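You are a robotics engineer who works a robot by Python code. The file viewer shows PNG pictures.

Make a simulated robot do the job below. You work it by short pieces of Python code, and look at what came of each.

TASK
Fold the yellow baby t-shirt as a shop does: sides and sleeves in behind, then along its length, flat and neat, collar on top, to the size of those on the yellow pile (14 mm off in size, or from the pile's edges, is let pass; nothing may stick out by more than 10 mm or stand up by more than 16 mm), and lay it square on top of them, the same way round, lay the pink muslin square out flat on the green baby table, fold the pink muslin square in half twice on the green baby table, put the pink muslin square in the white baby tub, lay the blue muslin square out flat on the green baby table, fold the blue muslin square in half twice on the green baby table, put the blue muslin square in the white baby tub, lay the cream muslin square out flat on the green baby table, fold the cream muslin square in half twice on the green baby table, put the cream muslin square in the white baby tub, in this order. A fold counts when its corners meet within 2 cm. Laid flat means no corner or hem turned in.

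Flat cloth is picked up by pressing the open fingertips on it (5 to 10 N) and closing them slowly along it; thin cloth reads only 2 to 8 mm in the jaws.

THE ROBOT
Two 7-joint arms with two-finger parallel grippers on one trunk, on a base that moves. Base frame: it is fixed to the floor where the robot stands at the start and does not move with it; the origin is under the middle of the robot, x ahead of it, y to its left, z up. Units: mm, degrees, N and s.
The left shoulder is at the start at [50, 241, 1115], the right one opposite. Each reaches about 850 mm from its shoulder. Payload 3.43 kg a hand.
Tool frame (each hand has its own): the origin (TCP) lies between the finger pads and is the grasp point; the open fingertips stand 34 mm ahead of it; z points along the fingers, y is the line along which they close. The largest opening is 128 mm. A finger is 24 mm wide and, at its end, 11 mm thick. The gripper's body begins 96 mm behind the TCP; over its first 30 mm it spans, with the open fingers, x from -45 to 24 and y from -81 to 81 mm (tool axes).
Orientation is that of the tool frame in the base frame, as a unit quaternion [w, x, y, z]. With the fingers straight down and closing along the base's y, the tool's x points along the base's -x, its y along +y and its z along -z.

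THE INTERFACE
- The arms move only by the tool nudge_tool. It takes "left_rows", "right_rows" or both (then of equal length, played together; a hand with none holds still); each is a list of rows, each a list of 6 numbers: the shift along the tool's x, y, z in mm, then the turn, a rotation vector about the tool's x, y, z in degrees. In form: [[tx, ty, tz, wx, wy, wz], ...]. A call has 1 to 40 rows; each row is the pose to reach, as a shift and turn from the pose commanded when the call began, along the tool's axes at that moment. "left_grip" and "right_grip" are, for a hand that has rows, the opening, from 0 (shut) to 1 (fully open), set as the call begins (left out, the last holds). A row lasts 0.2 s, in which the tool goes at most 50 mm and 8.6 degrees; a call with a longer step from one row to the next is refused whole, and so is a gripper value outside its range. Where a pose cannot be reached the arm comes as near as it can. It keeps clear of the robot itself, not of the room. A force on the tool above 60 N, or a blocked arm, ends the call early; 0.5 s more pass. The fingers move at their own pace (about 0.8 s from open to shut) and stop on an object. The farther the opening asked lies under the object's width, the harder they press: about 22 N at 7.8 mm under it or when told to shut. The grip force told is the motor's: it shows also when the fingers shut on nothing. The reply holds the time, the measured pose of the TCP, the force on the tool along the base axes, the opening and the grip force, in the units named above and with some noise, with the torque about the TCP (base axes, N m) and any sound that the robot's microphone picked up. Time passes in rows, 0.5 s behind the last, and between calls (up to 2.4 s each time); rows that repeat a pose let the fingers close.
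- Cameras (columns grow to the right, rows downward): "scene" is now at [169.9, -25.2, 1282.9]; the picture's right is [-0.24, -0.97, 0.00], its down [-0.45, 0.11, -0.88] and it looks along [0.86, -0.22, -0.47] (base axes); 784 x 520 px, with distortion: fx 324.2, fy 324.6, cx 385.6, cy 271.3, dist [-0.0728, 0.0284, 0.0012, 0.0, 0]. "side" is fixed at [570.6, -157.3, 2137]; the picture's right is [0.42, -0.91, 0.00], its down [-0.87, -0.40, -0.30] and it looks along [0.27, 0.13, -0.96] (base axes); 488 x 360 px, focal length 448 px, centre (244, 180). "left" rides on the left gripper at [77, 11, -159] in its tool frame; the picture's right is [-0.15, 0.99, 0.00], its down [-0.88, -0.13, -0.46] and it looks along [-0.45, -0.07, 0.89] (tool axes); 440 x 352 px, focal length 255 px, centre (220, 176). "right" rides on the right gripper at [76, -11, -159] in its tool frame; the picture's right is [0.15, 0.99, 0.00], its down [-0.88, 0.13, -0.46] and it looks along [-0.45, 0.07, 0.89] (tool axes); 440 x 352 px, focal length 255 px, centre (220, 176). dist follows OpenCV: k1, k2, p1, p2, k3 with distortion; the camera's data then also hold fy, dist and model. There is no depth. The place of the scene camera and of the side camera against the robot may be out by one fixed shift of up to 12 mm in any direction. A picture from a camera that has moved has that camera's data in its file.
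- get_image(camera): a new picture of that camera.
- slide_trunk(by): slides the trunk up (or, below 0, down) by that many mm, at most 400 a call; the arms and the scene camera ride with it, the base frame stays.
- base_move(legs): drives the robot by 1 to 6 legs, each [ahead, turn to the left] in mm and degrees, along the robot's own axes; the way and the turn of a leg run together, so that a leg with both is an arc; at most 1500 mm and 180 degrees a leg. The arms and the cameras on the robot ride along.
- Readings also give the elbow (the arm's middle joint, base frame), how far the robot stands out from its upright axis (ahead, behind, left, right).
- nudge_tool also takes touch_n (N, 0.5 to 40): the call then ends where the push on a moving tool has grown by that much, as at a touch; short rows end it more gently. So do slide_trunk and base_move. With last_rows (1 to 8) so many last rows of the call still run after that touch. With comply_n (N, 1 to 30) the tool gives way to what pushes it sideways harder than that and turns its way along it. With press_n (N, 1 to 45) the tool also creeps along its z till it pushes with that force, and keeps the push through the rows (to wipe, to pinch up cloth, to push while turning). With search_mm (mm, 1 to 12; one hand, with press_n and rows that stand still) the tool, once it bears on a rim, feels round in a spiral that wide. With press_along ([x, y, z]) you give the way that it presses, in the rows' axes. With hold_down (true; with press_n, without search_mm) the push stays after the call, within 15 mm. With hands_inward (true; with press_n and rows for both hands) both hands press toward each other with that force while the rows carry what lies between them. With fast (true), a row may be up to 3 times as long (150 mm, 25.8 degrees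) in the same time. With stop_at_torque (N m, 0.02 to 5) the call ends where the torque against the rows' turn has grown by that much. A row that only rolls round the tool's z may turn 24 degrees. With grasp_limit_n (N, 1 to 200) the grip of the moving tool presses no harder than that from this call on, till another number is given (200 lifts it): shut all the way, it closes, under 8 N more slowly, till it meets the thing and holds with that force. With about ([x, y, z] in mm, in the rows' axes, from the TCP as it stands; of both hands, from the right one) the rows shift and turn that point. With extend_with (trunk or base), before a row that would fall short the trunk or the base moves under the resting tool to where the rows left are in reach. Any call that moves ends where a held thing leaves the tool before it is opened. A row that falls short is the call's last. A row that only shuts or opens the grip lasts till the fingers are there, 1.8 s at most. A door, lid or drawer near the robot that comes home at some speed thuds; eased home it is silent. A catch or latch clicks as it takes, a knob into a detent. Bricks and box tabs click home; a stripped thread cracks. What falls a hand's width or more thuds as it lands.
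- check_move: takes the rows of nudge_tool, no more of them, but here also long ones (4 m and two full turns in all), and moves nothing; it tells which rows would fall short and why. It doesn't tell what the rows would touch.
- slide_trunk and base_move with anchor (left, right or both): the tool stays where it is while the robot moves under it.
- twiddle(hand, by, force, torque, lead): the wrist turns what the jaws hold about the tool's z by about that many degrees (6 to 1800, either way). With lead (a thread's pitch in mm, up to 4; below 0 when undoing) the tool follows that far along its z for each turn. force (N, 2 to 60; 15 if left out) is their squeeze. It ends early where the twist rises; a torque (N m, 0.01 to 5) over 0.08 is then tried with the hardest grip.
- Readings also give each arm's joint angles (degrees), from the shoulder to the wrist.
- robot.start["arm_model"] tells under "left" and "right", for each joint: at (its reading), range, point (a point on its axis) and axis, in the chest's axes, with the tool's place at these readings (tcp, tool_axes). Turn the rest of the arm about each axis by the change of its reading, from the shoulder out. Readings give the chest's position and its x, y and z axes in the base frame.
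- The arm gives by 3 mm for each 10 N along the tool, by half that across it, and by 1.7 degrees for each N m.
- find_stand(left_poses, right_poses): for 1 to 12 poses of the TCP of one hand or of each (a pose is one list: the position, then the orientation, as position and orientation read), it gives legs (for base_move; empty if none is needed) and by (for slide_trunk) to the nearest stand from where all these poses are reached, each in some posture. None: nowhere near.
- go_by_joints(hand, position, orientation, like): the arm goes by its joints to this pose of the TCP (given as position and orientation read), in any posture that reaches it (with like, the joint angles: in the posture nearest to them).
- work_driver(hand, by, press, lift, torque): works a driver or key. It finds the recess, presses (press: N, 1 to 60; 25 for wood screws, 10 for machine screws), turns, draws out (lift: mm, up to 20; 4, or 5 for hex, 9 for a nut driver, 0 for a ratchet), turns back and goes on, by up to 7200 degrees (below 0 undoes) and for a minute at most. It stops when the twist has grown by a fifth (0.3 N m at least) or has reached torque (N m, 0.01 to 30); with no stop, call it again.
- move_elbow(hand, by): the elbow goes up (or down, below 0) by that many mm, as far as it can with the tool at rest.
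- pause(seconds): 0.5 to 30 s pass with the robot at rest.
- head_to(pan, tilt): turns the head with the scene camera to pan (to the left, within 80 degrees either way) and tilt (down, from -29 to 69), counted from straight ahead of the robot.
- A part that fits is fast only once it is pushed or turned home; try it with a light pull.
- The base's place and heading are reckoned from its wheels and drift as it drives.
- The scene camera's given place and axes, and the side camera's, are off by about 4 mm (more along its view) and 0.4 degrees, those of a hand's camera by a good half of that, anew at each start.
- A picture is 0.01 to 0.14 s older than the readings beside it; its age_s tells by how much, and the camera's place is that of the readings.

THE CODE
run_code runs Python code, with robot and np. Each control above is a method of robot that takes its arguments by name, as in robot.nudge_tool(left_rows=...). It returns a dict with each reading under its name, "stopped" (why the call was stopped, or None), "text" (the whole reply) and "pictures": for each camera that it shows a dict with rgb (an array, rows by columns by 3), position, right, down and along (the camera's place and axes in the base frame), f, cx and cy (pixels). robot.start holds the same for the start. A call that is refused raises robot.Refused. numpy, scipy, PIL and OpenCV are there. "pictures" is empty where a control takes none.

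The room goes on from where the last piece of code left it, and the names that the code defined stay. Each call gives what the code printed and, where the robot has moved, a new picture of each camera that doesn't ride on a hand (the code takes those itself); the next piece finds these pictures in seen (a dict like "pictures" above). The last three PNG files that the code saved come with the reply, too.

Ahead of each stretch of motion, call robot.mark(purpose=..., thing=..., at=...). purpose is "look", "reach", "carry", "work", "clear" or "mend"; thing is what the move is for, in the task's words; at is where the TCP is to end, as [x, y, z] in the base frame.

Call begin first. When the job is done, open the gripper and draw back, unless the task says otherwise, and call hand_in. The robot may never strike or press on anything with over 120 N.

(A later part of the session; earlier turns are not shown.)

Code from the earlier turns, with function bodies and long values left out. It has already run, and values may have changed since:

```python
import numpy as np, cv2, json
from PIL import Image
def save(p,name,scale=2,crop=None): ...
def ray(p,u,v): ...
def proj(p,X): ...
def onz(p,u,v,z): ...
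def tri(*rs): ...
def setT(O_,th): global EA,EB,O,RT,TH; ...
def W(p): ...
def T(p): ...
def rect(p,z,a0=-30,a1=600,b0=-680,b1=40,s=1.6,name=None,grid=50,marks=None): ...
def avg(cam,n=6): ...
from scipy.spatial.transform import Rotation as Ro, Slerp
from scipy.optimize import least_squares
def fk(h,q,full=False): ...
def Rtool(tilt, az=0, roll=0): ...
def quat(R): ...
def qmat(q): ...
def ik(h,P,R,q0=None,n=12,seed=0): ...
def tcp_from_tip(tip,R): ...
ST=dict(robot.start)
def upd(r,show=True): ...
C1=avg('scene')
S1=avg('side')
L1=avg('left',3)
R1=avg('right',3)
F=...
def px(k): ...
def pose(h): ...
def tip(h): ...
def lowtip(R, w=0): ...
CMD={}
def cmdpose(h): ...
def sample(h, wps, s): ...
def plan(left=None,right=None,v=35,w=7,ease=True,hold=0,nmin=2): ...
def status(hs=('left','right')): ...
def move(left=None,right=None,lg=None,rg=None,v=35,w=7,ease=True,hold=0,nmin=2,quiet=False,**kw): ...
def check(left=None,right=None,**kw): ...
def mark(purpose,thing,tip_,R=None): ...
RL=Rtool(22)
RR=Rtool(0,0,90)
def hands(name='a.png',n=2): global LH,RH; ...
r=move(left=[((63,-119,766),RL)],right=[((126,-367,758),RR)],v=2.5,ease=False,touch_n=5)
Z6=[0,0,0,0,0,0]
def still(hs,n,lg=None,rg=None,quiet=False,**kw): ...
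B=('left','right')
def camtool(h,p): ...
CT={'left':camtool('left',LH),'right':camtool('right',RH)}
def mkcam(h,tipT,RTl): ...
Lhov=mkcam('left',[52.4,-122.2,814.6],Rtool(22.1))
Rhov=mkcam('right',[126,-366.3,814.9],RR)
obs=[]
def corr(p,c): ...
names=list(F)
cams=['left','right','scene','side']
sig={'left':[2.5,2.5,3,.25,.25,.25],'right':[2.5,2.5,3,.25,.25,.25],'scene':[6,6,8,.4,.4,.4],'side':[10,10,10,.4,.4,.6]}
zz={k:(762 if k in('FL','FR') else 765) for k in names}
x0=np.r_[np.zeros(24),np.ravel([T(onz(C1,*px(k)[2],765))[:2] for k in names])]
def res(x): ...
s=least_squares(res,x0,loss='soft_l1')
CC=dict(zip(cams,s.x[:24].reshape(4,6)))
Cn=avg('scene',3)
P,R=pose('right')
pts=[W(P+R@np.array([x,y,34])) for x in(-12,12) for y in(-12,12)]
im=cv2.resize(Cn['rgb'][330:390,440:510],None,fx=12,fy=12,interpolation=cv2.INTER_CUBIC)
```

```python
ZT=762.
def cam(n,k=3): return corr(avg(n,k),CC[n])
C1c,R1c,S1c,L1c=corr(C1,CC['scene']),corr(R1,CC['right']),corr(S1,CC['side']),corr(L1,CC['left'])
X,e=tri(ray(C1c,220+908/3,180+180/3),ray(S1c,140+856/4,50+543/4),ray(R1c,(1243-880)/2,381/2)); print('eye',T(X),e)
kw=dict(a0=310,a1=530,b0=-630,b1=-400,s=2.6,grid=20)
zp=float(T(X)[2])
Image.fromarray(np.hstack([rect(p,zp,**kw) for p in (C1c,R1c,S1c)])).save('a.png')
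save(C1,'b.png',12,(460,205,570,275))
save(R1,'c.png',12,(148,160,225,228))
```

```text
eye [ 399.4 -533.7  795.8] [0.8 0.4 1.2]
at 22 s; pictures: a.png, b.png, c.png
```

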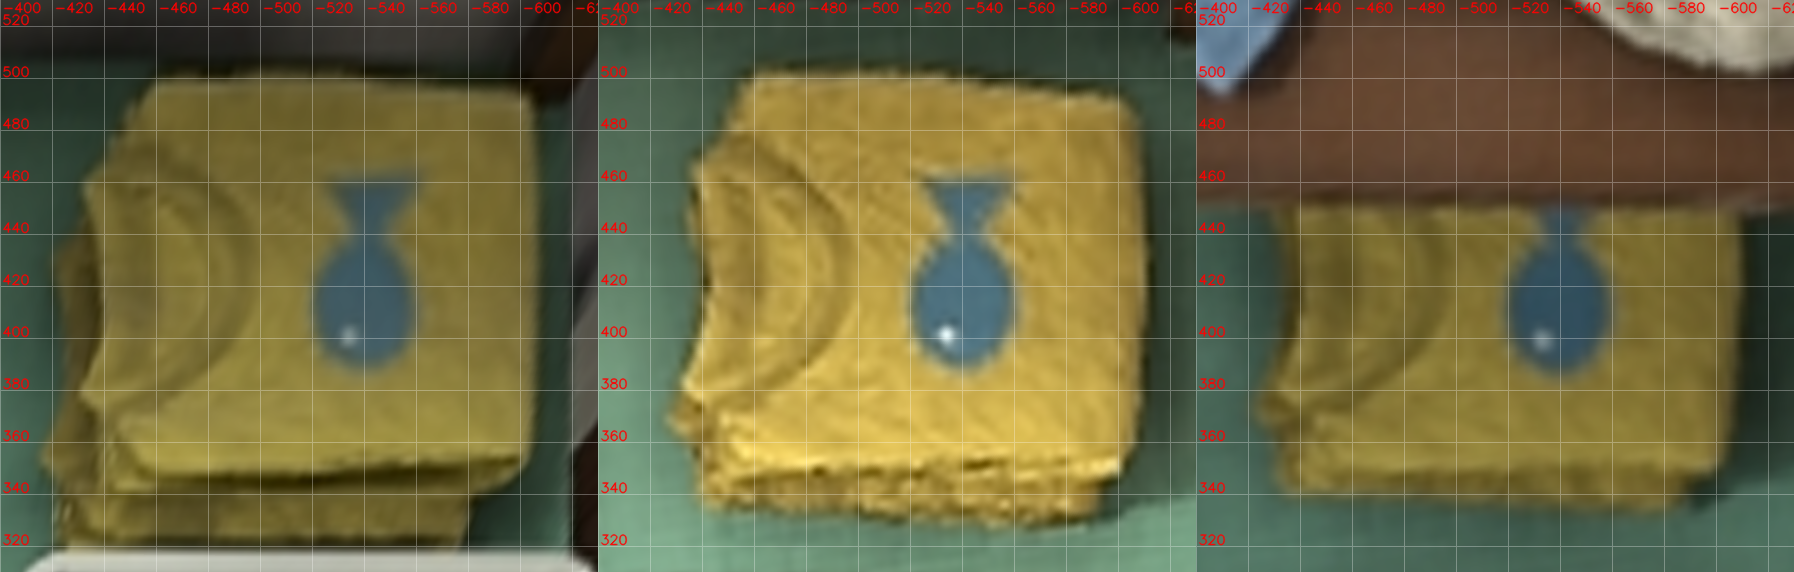

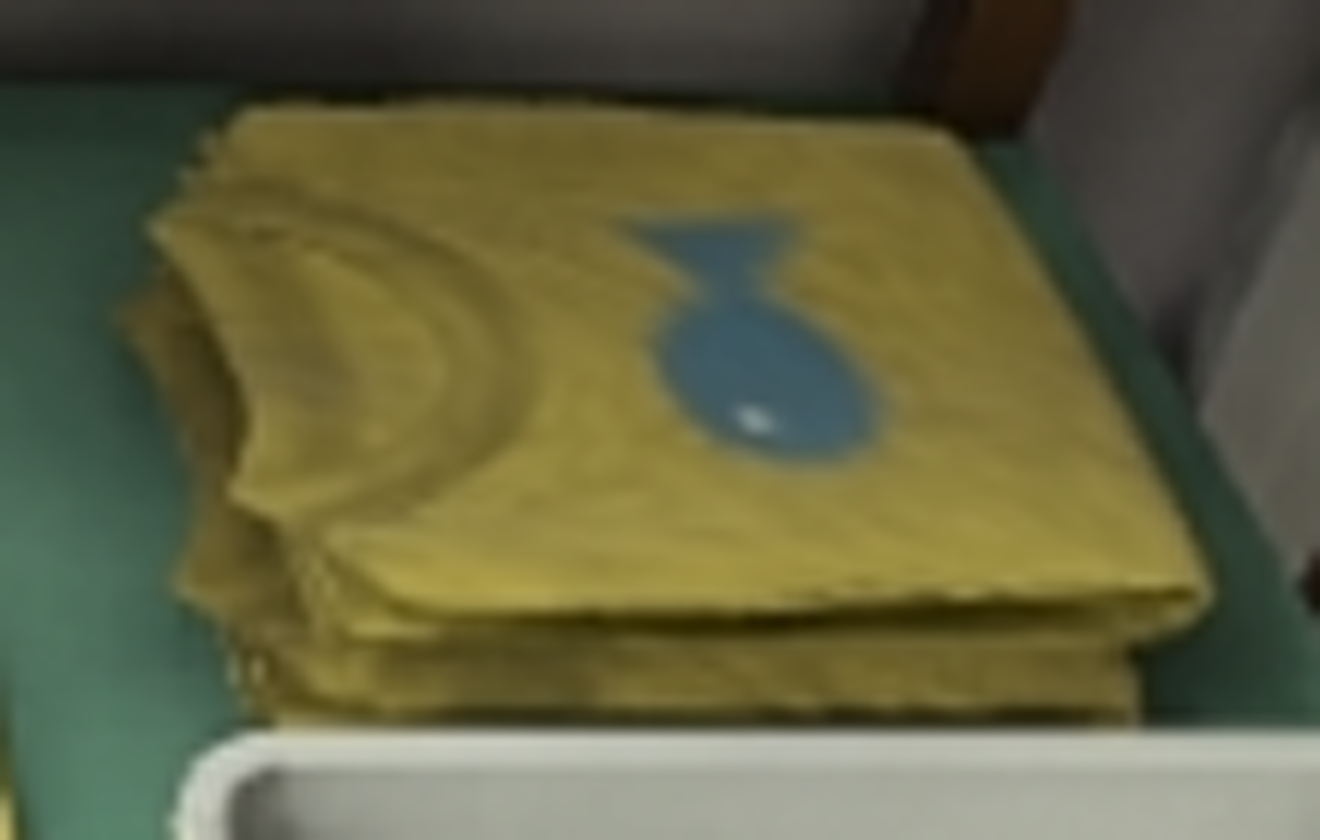

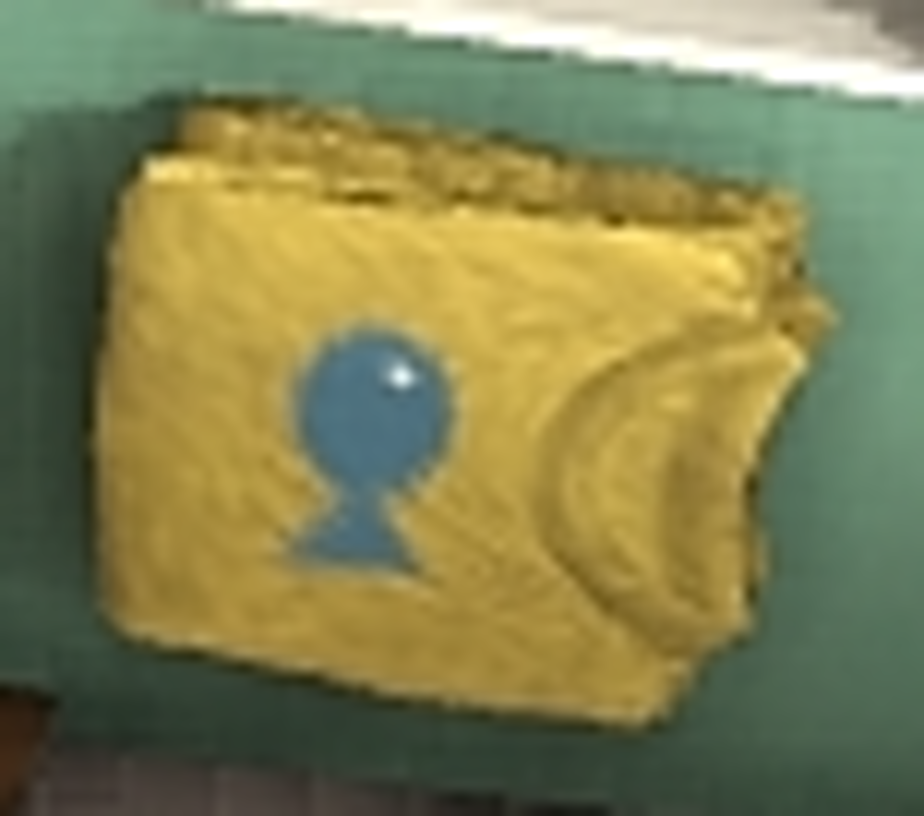

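```python
def arc(p0,p1,hgt,angs,Rf):
    p0=np.array(p0,float);p1=np.array(p1,float);out=[]
    for a in angs:
        f=(1-np.cos(np.radians(a)))/2; p=p0+(p1-p0)*f; p[2]+=hgt*np.sin(np.radians(a)); out.append((p,Rf(a/180)))
    return out
pL0=tip('left');pR0=tip('right')
pL1=np.array([290,-121,778.]);pR1=np.array([220,-368,772.])
RfL=lambda f:Rtool(22-16*f); RfR=lambda f:RR
mark('work','yellow baby t-shirt',pL1,RfL(1))
an=[20,45,70,95,120]
move(left=arc(pL0,pL1,95,an,RfL),right=arc(pR0,pR1,40,an,RfR),v=22)
hands('a.png'); Cn=cam('scene',2); save(Cn,'b.png',3,(220,180,690,450))
```

```text
right off by 4.4
["left joints allow a turn about the tool's z of: [50.0, -300.0]", "right joints allow a turn about the tool's z of: [220.0, -130.0]"]
left tip [ 234.4 -120.5  854.7] z [0.2, 0.0, -0.98] w 2.8 gf 6.0 F [-0.8 -0.5 -0.5] q [112.0, 22.0, -120.0, 90.0, -80.0, 64.0, -116.0] el [  22.  115. 1216.]
right tip [ 195.2 -367.8  800.1] z [-0.01, 0.0, -1.0] w 2.4 gf 22.1 F [-0.6  0.7  0.2] q [105.0, 26.0, -121.0, 88.0, -74.0, 67.0, -35.0] el [  22. -585. 1182.]
at 25 s; pictures: scene, side, a.png, b.png
```

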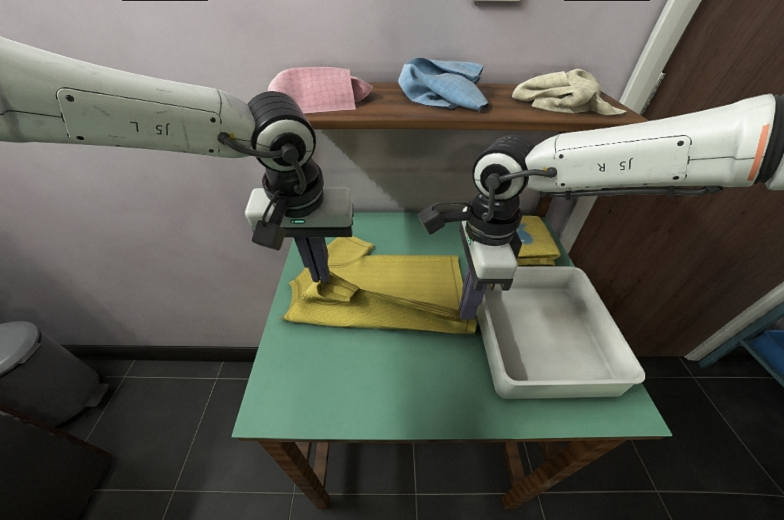

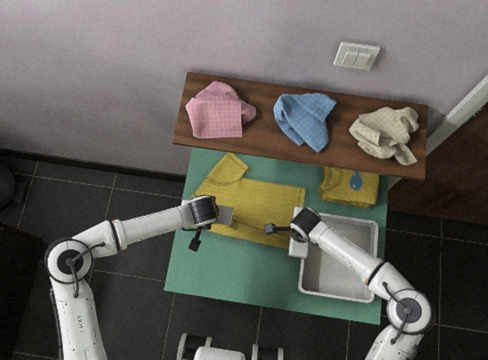

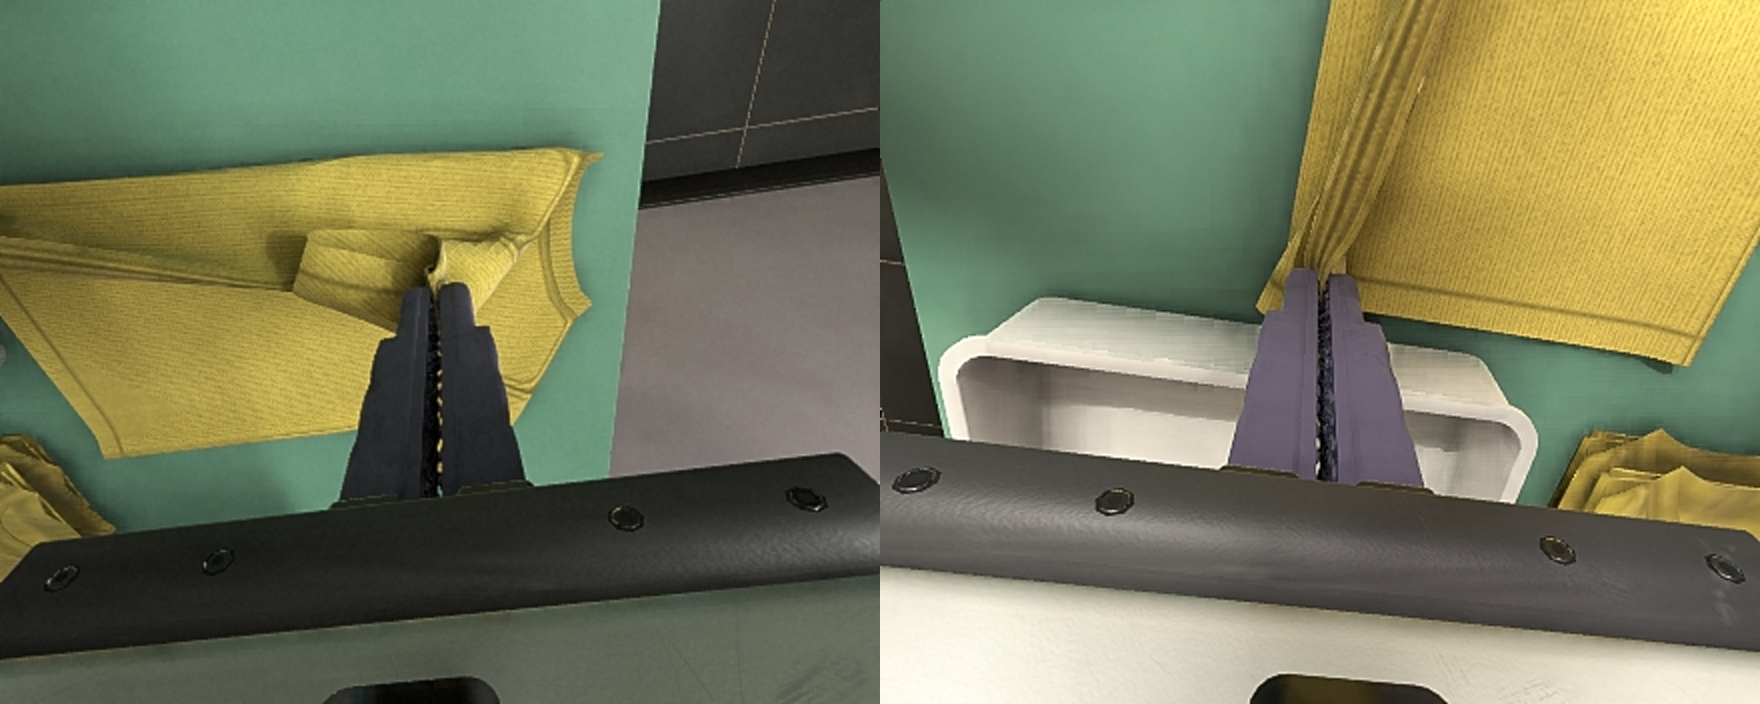

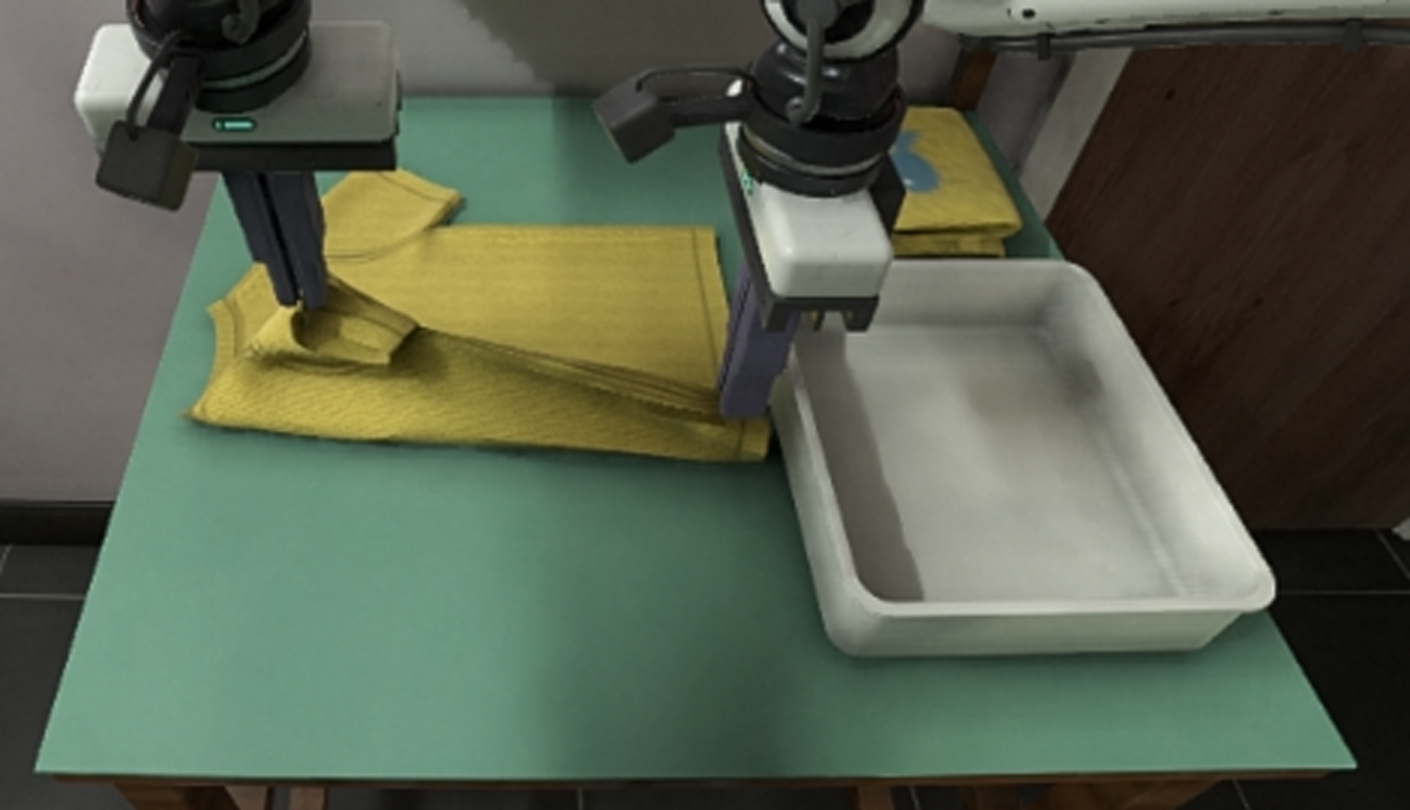

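```python
kw=dict(a0=100,a1=480,b0=-420,b1=0,s=2.2,grid=20)
Image.fromarray(np.hstack([rect(Cn,766,**kw),rect(corr(LH,CC['left']),766,**kw)])).save('a.png')
```

```text
at 25 s; pictures: a.png
```

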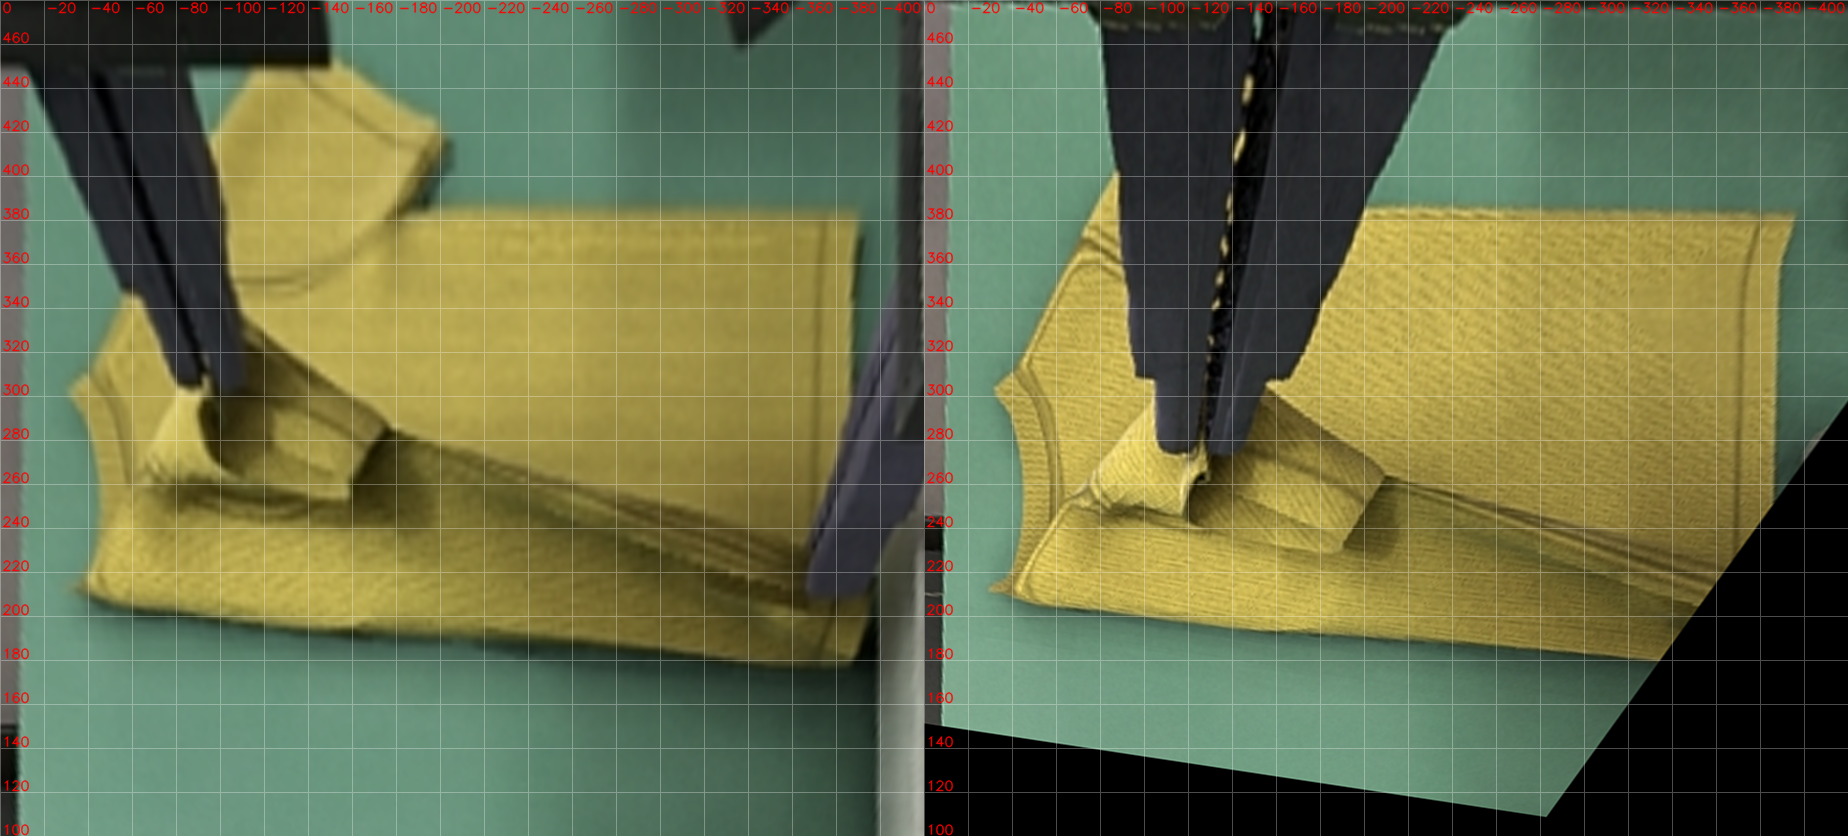

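```python
Lc=corr(LH,CC['left'])
for nm,uc,ul in (('armpit',(417,326),(294,291)),('cuff in',(388,364),(308,232))):
    X,e=tri(ray(Cn,220+uc[0]/3,180+uc[1]/3),ray(Lc,ul[0]/2,ul[1]/2)); print(nm,T(X),e)
mark('work','yellow baby t-shirt',(195,-121,835),Rtool(12))
move(left=[((205,-121,850),Rtool(12)),((195,-121,832),Rtool(12))],right=[((190,-368,799),RR),((190,-368,796),RR)],v=15)
def look(z=766,kw=dict(a0=100,a1=480,b0=-420,b1=0,s=2.2,grid=20),second='left'):
    global Cn,Hc
    Cn=cam('scene',2); Hc=cam(second,2)
    Image.fromarray(np.hstack([rect(Cn,z,**kw),rect(Hc,z,**kw)])).save('a.png')
look(); hands('b.png')
```

```text
armpit [ 225.9 -182.4  833.3] [0.6 0.6]
cuff in [ 200.3 -168.   831. ] [1.5 1.5]
["left joints allow a turn about the tool's z of: [60.0, -280.0]", "right joints allow a turn about the tool's z of: [210.0, -140.0]"]
left tip [ 195.8 -120.5  829.5] z [0.21, 0.01, -0.98] w 2.6 gf 6.2 F [-0.6 -1.9  0.8] q [112.0, 24.0, -122.0, 101.0, -86.0, 61.0, -106.0] el [  19.  126. 1215.]
right tip [ 190.3 -368.7  796.4] z [-0.01, 0.0, -1.0] w 2.4 gf 22.3 F [-0.7  0.5  1.6] q [105.0, 26.0, -121.0, 89.0, -74.0, 67.0, -34.0] el [  21. -588. 1181.]
at 27 s; pictures: scene, side, a.png, b.png
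```

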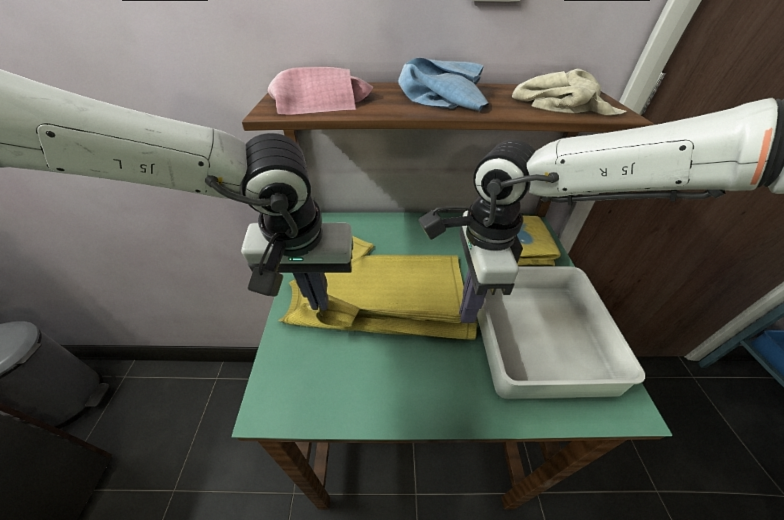

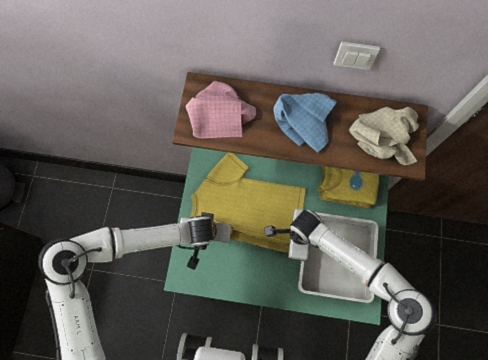

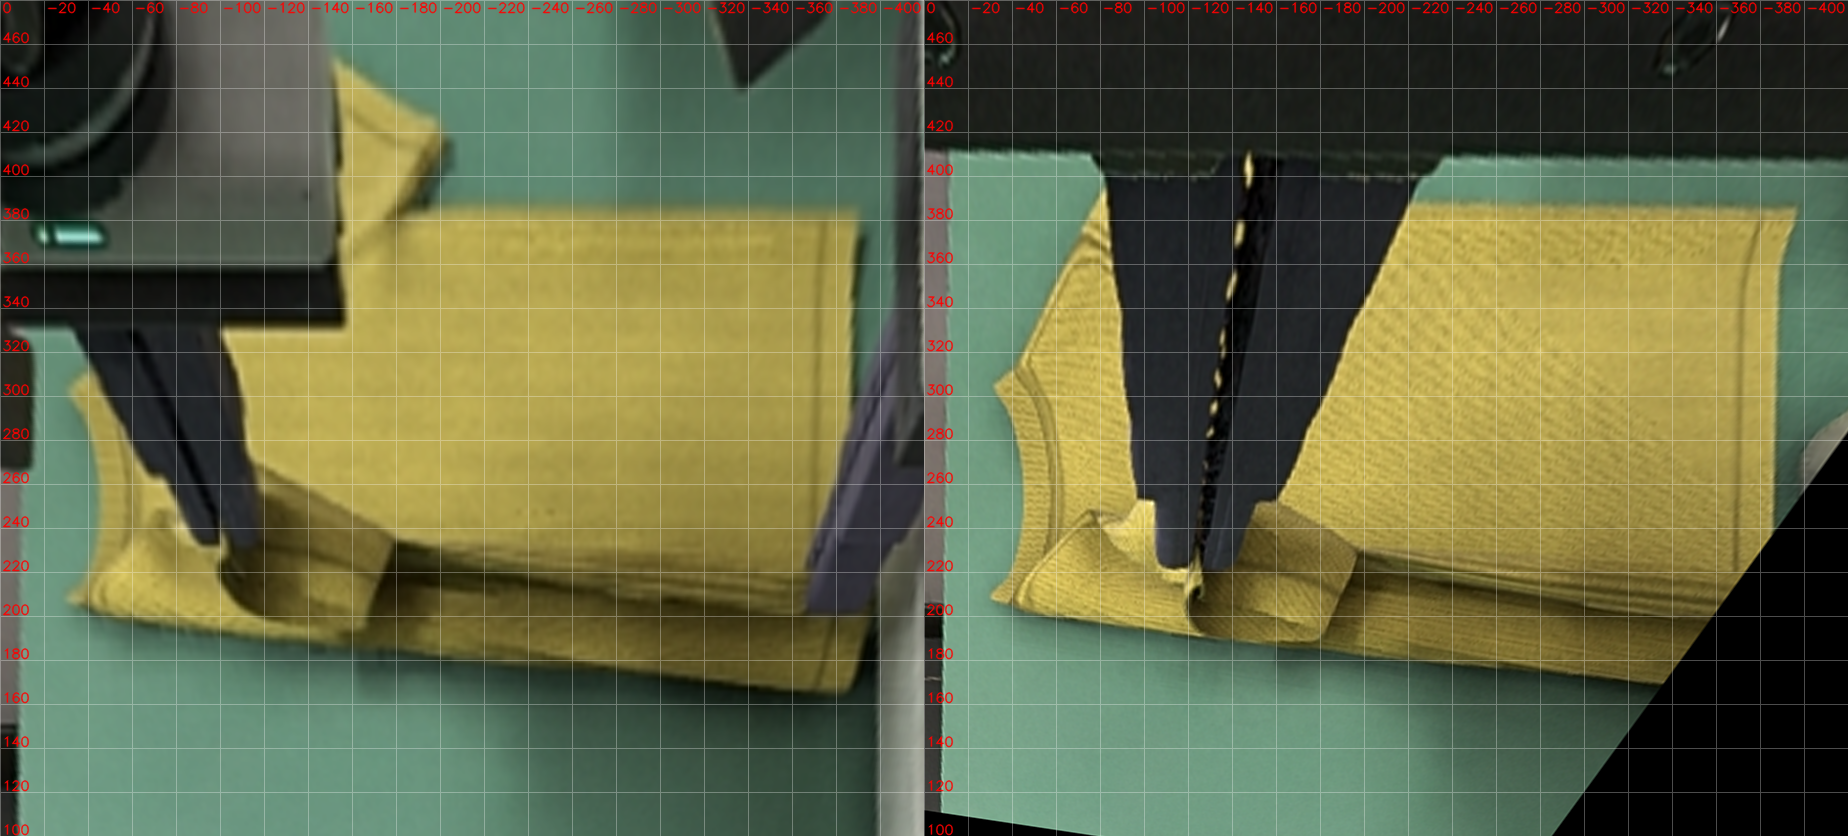

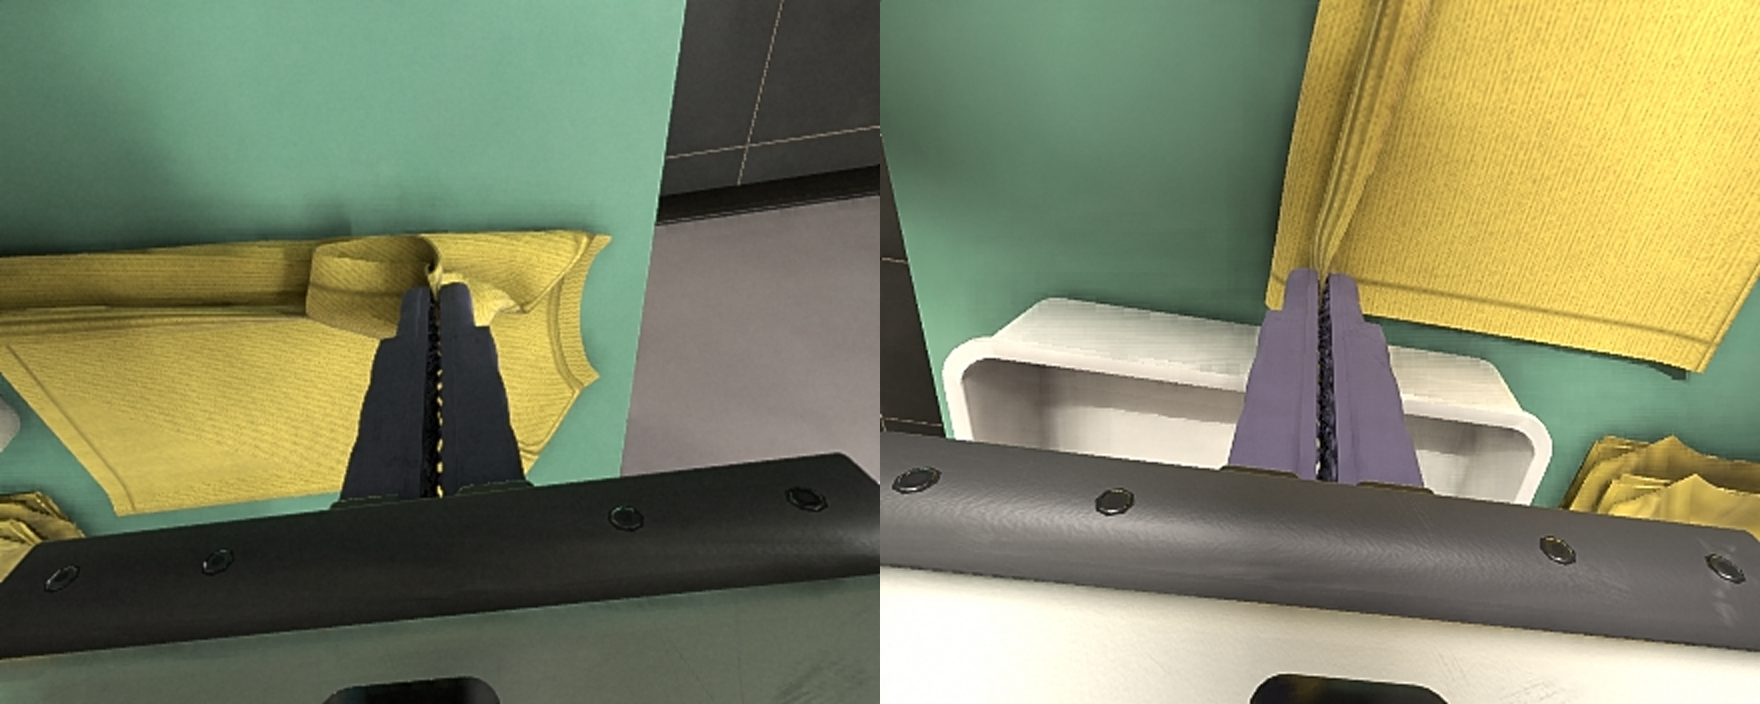

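```python
mark('mend','yellow baby t-shirt',(152,-121,866),Rtool(12))
move(left=[((165,-121,850),Rtool(12)),((150,-121,864),Rtool(12))],right=[((183,-368,799),RR),((178,-368,802),RR)],v=18)
Cn=cam('scene',2); save(Cn,'b.png',3,(220,180,690,450)); look()
```

```text
["left joints allow a turn about the tool's z of: [70.0, -280.0]", "right joints allow a turn about the tool's z of: [210.0, -140.0]"]
left tip [ 150.5 -120.5  862. ] z [0.21, 0.0, -0.98] w 2.8 gf 5.7 F [ 0.3 -1.5  1.4] q [118.0, 26.0, -121.0, 112.0, -84.0, 63.0, -100.0] el [   1.  139. 1243.]
right tip [ 178.  -368.6  801.9] z [-0.01, 0.0, -1.0] w 2.4 gf 22.0 F [1.  0.8 1.3] q [107.0, 27.0, -122.0, 93.0, -74.0, 66.0, -32.0] el [  16. -593. 1189.]
at 29 s; pictures: scene, side, b.png, a.png
```

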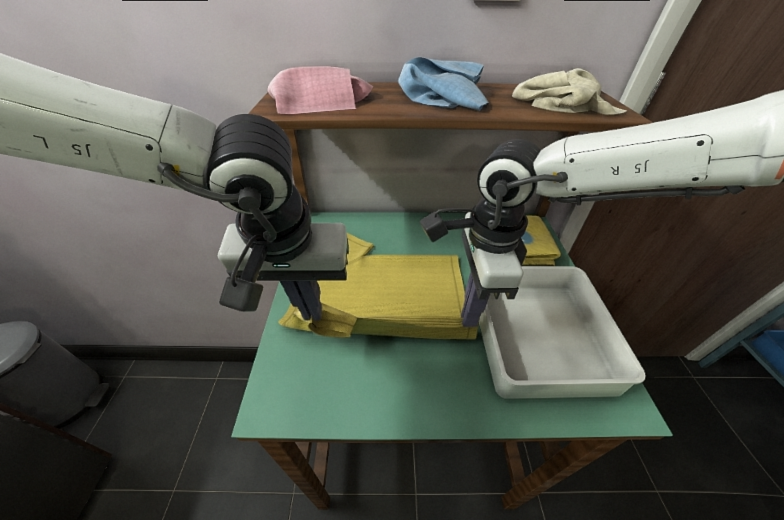

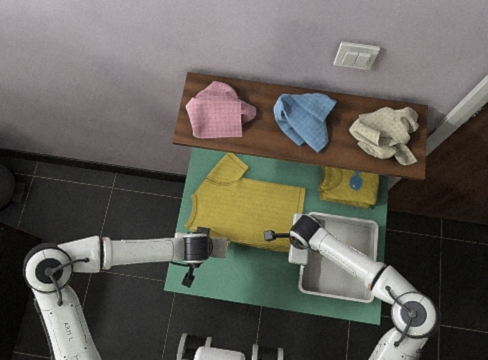

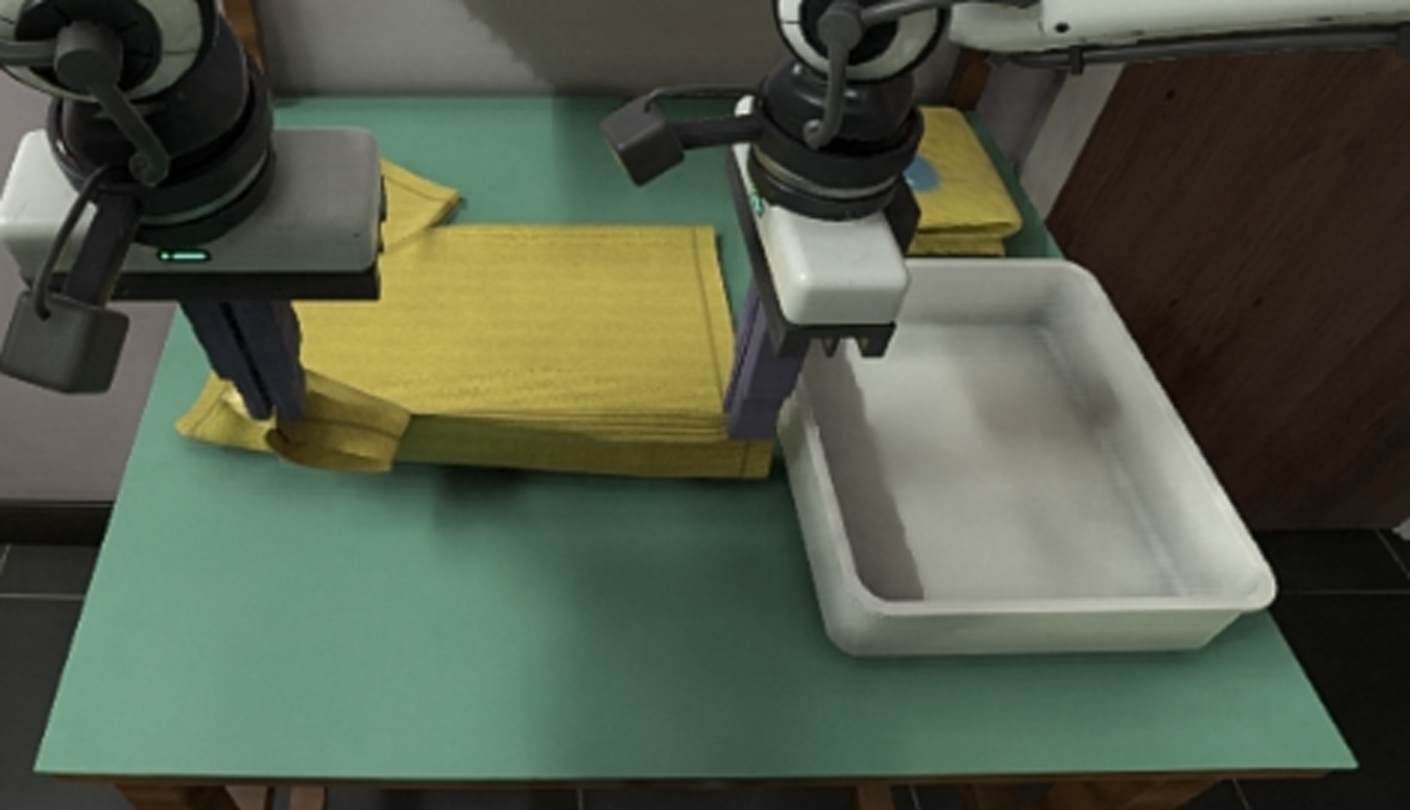

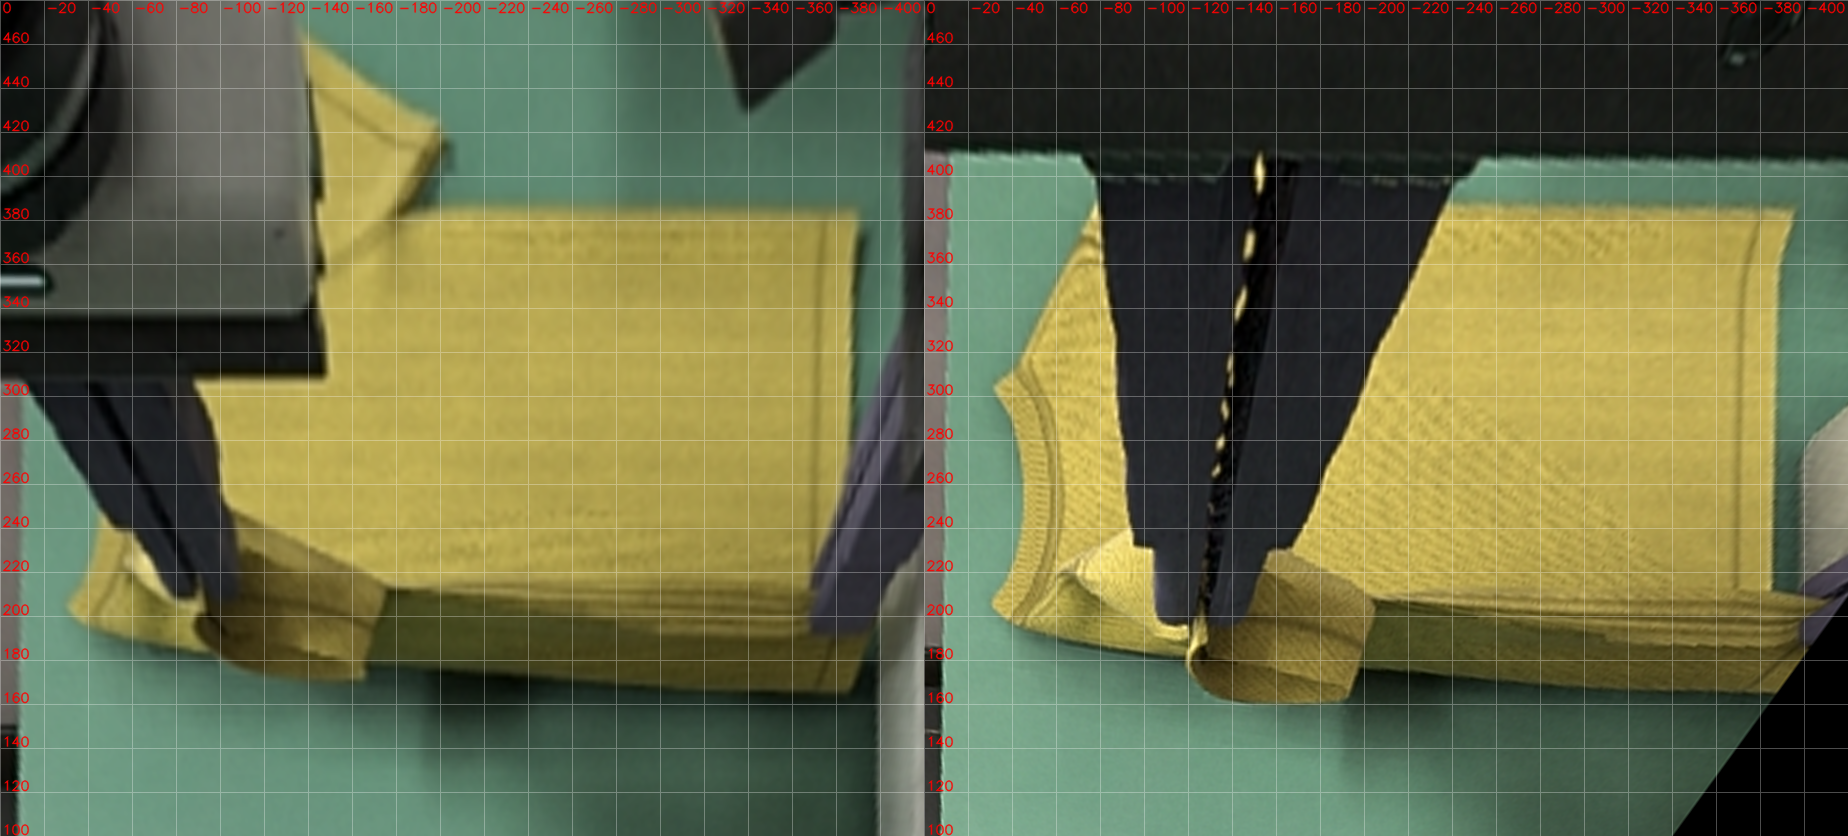

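```python
mark('work','yellow baby t-shirt',(250,-116,783),Rtool(5))
move(left=[((152,-116,838),Rtool(12)),((200,-116,810),Rtool(9)),((248,-116,784),Rtool(5))],right=[((182,-366,797),RR),((200,-366,787),RR),((216,-366,775),RR)],v=18)
look(); hands('b.png')
```

```text
["left joints allow a turn about the tool's z of: [40.0, -300.0]", "right joints allow a turn about the tool's z of: [220.0, -130.0]"]
left tip [ 247.7 -115.6  781.2] z [0.09, 0.01, -1.0] w 2.8 gf 5.9 F [-1.3 -0.6  1.4] q [100.0, 18.0, -120.0, 77.0, -78.0, 64.0, -125.0] el [  42.   94. 1161.]
right tip [ 215.8 -366.6  774.6] z [0.0, 0.0, -1.0] w 2.4 gf 22.1 F [-0.4  0.2  1.1] q [101.0, 23.0, -122.0, 81.0, -74.0, 66.0, -38.0] el [  31. -571. 1164.]
at 31 s; pictures: scene, side, a.png, b.png
```

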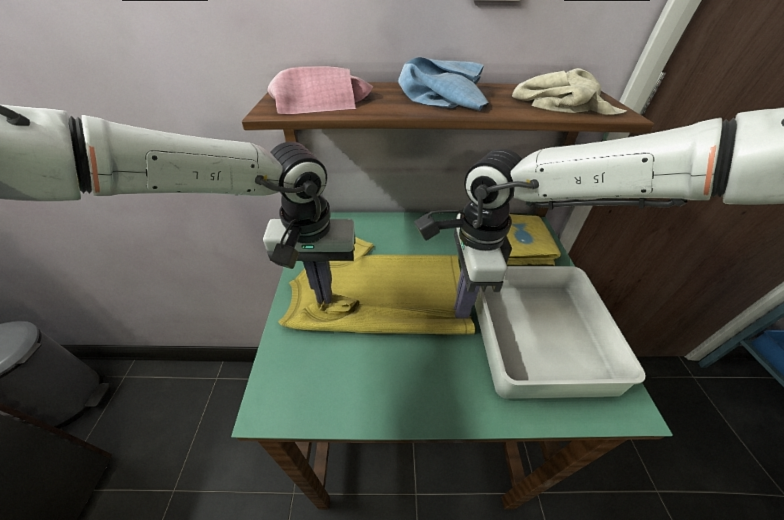

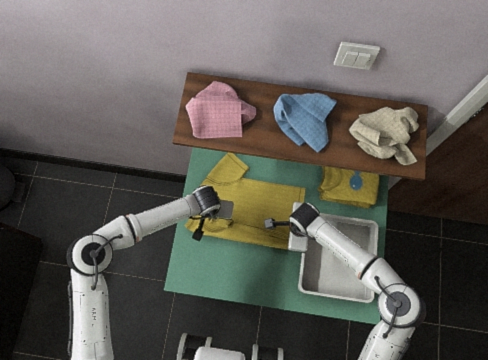

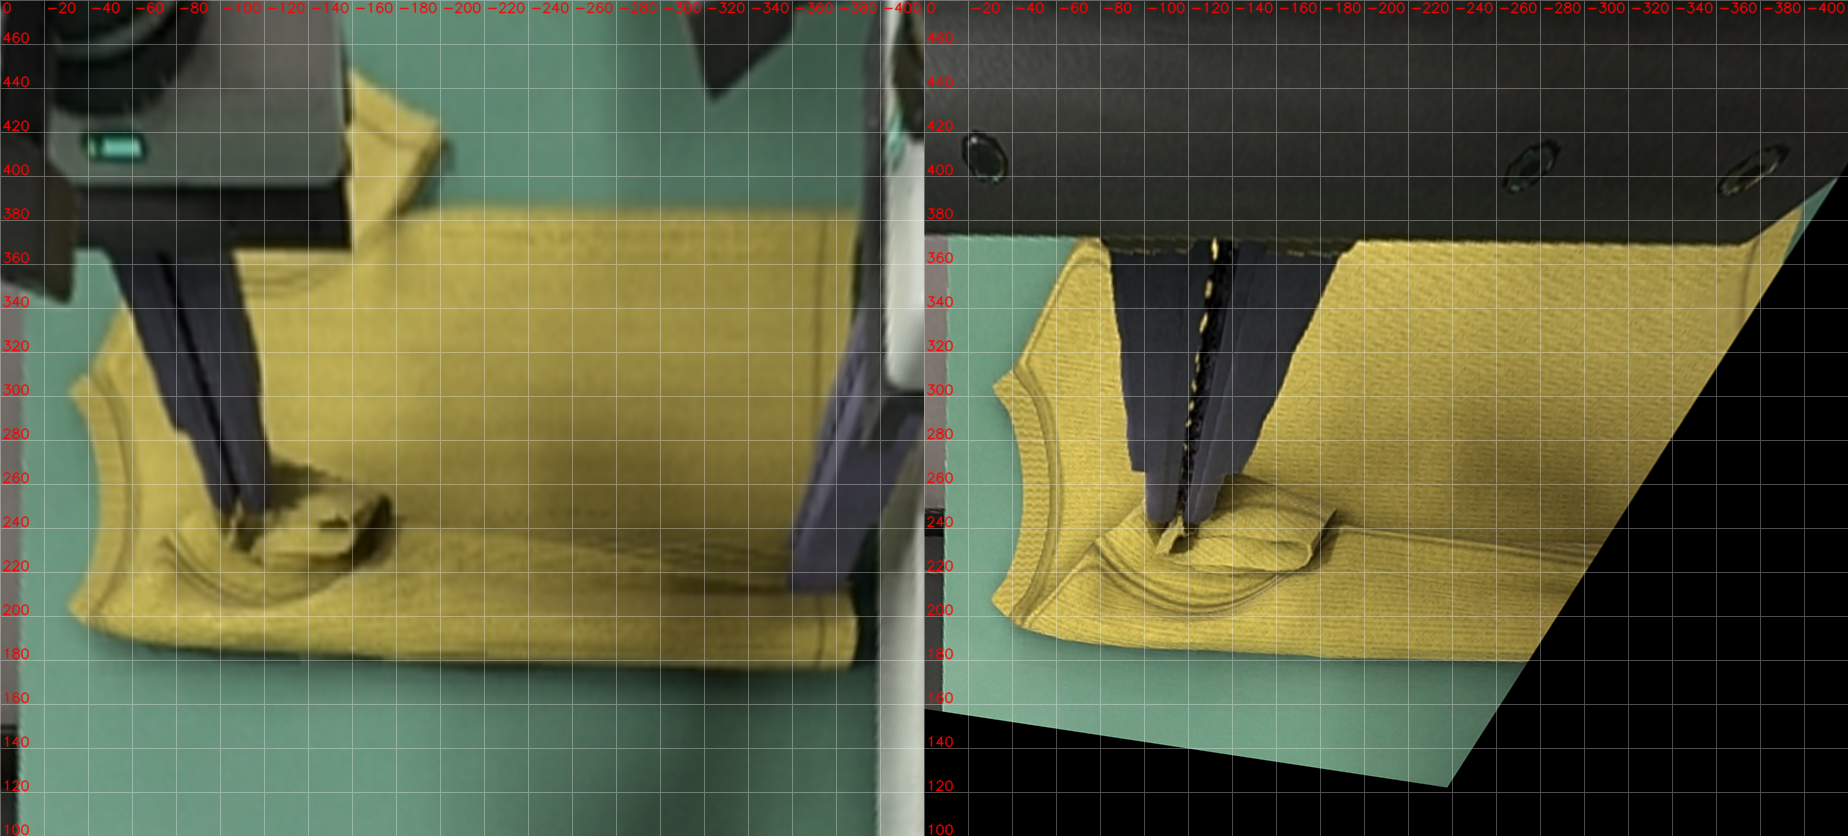

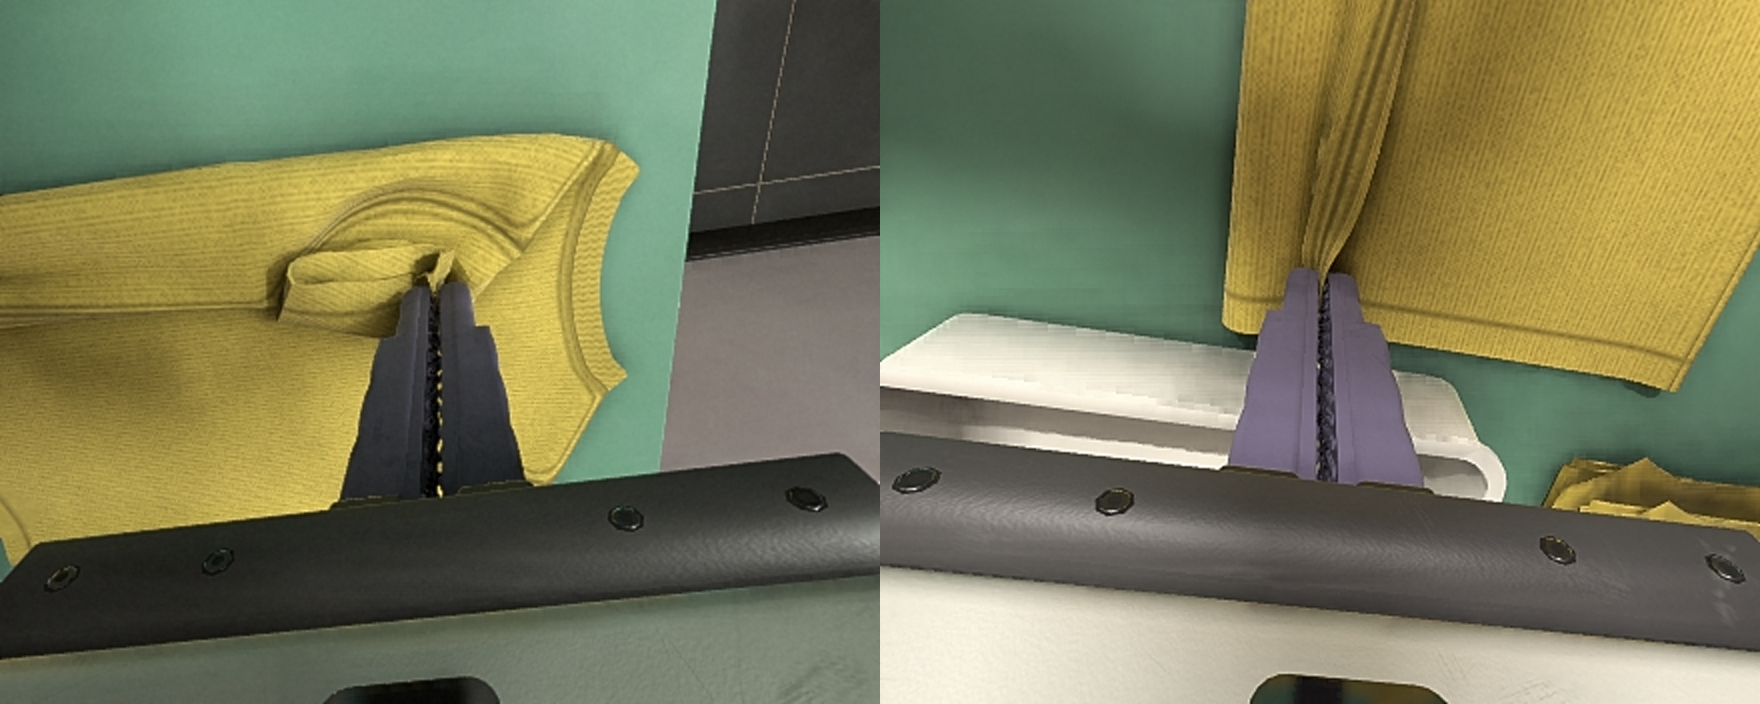

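```python
mark('clear','yellow baby t-shirt',(275,-116,825),Rtool(15))
still(B,2,lg=24,rg=16,quiet=True)
move(left=[((262,-116,790),Rtool(7)),((275,-116,825),Rtool(18))],right=[((232,-365,776),RR),((245,-362,820),RR)],v=20)
look(); hands('b.png')
```

```text
['left_mean force: [-1.02, -0.56, 0.24]', 'right_mean force: [-0.25, 0.06, 1.09]']
["left joints allow a turn about the tool's z of: [50.0, -290.0]", "right joints allow a turn about the tool's z of: [220.0, -130.0]"]
left tip [ 275.6 -115.4  822.4] z [0.31, 0.01, -0.95] w 23.6 gf 0.1 F [-1.2 -1.2  0. ] q [108.0, 20.0, -123.0, 87.0, -88.0, 57.0, -113.0] el [  30.  107. 1198.]
right tip [ 245.3 -362.7  819.9] z [-0.0, 0.0, -1.0] w 15.6 gf 0.1 F [ 0.5 -0.5  0.5] q [103.0, 20.0, -118.0, 73.0, -70.0, 72.0, -44.0] el [  33. -557. 1175.]
at 34 s; pictures: scene, side, a.png, b.png
```

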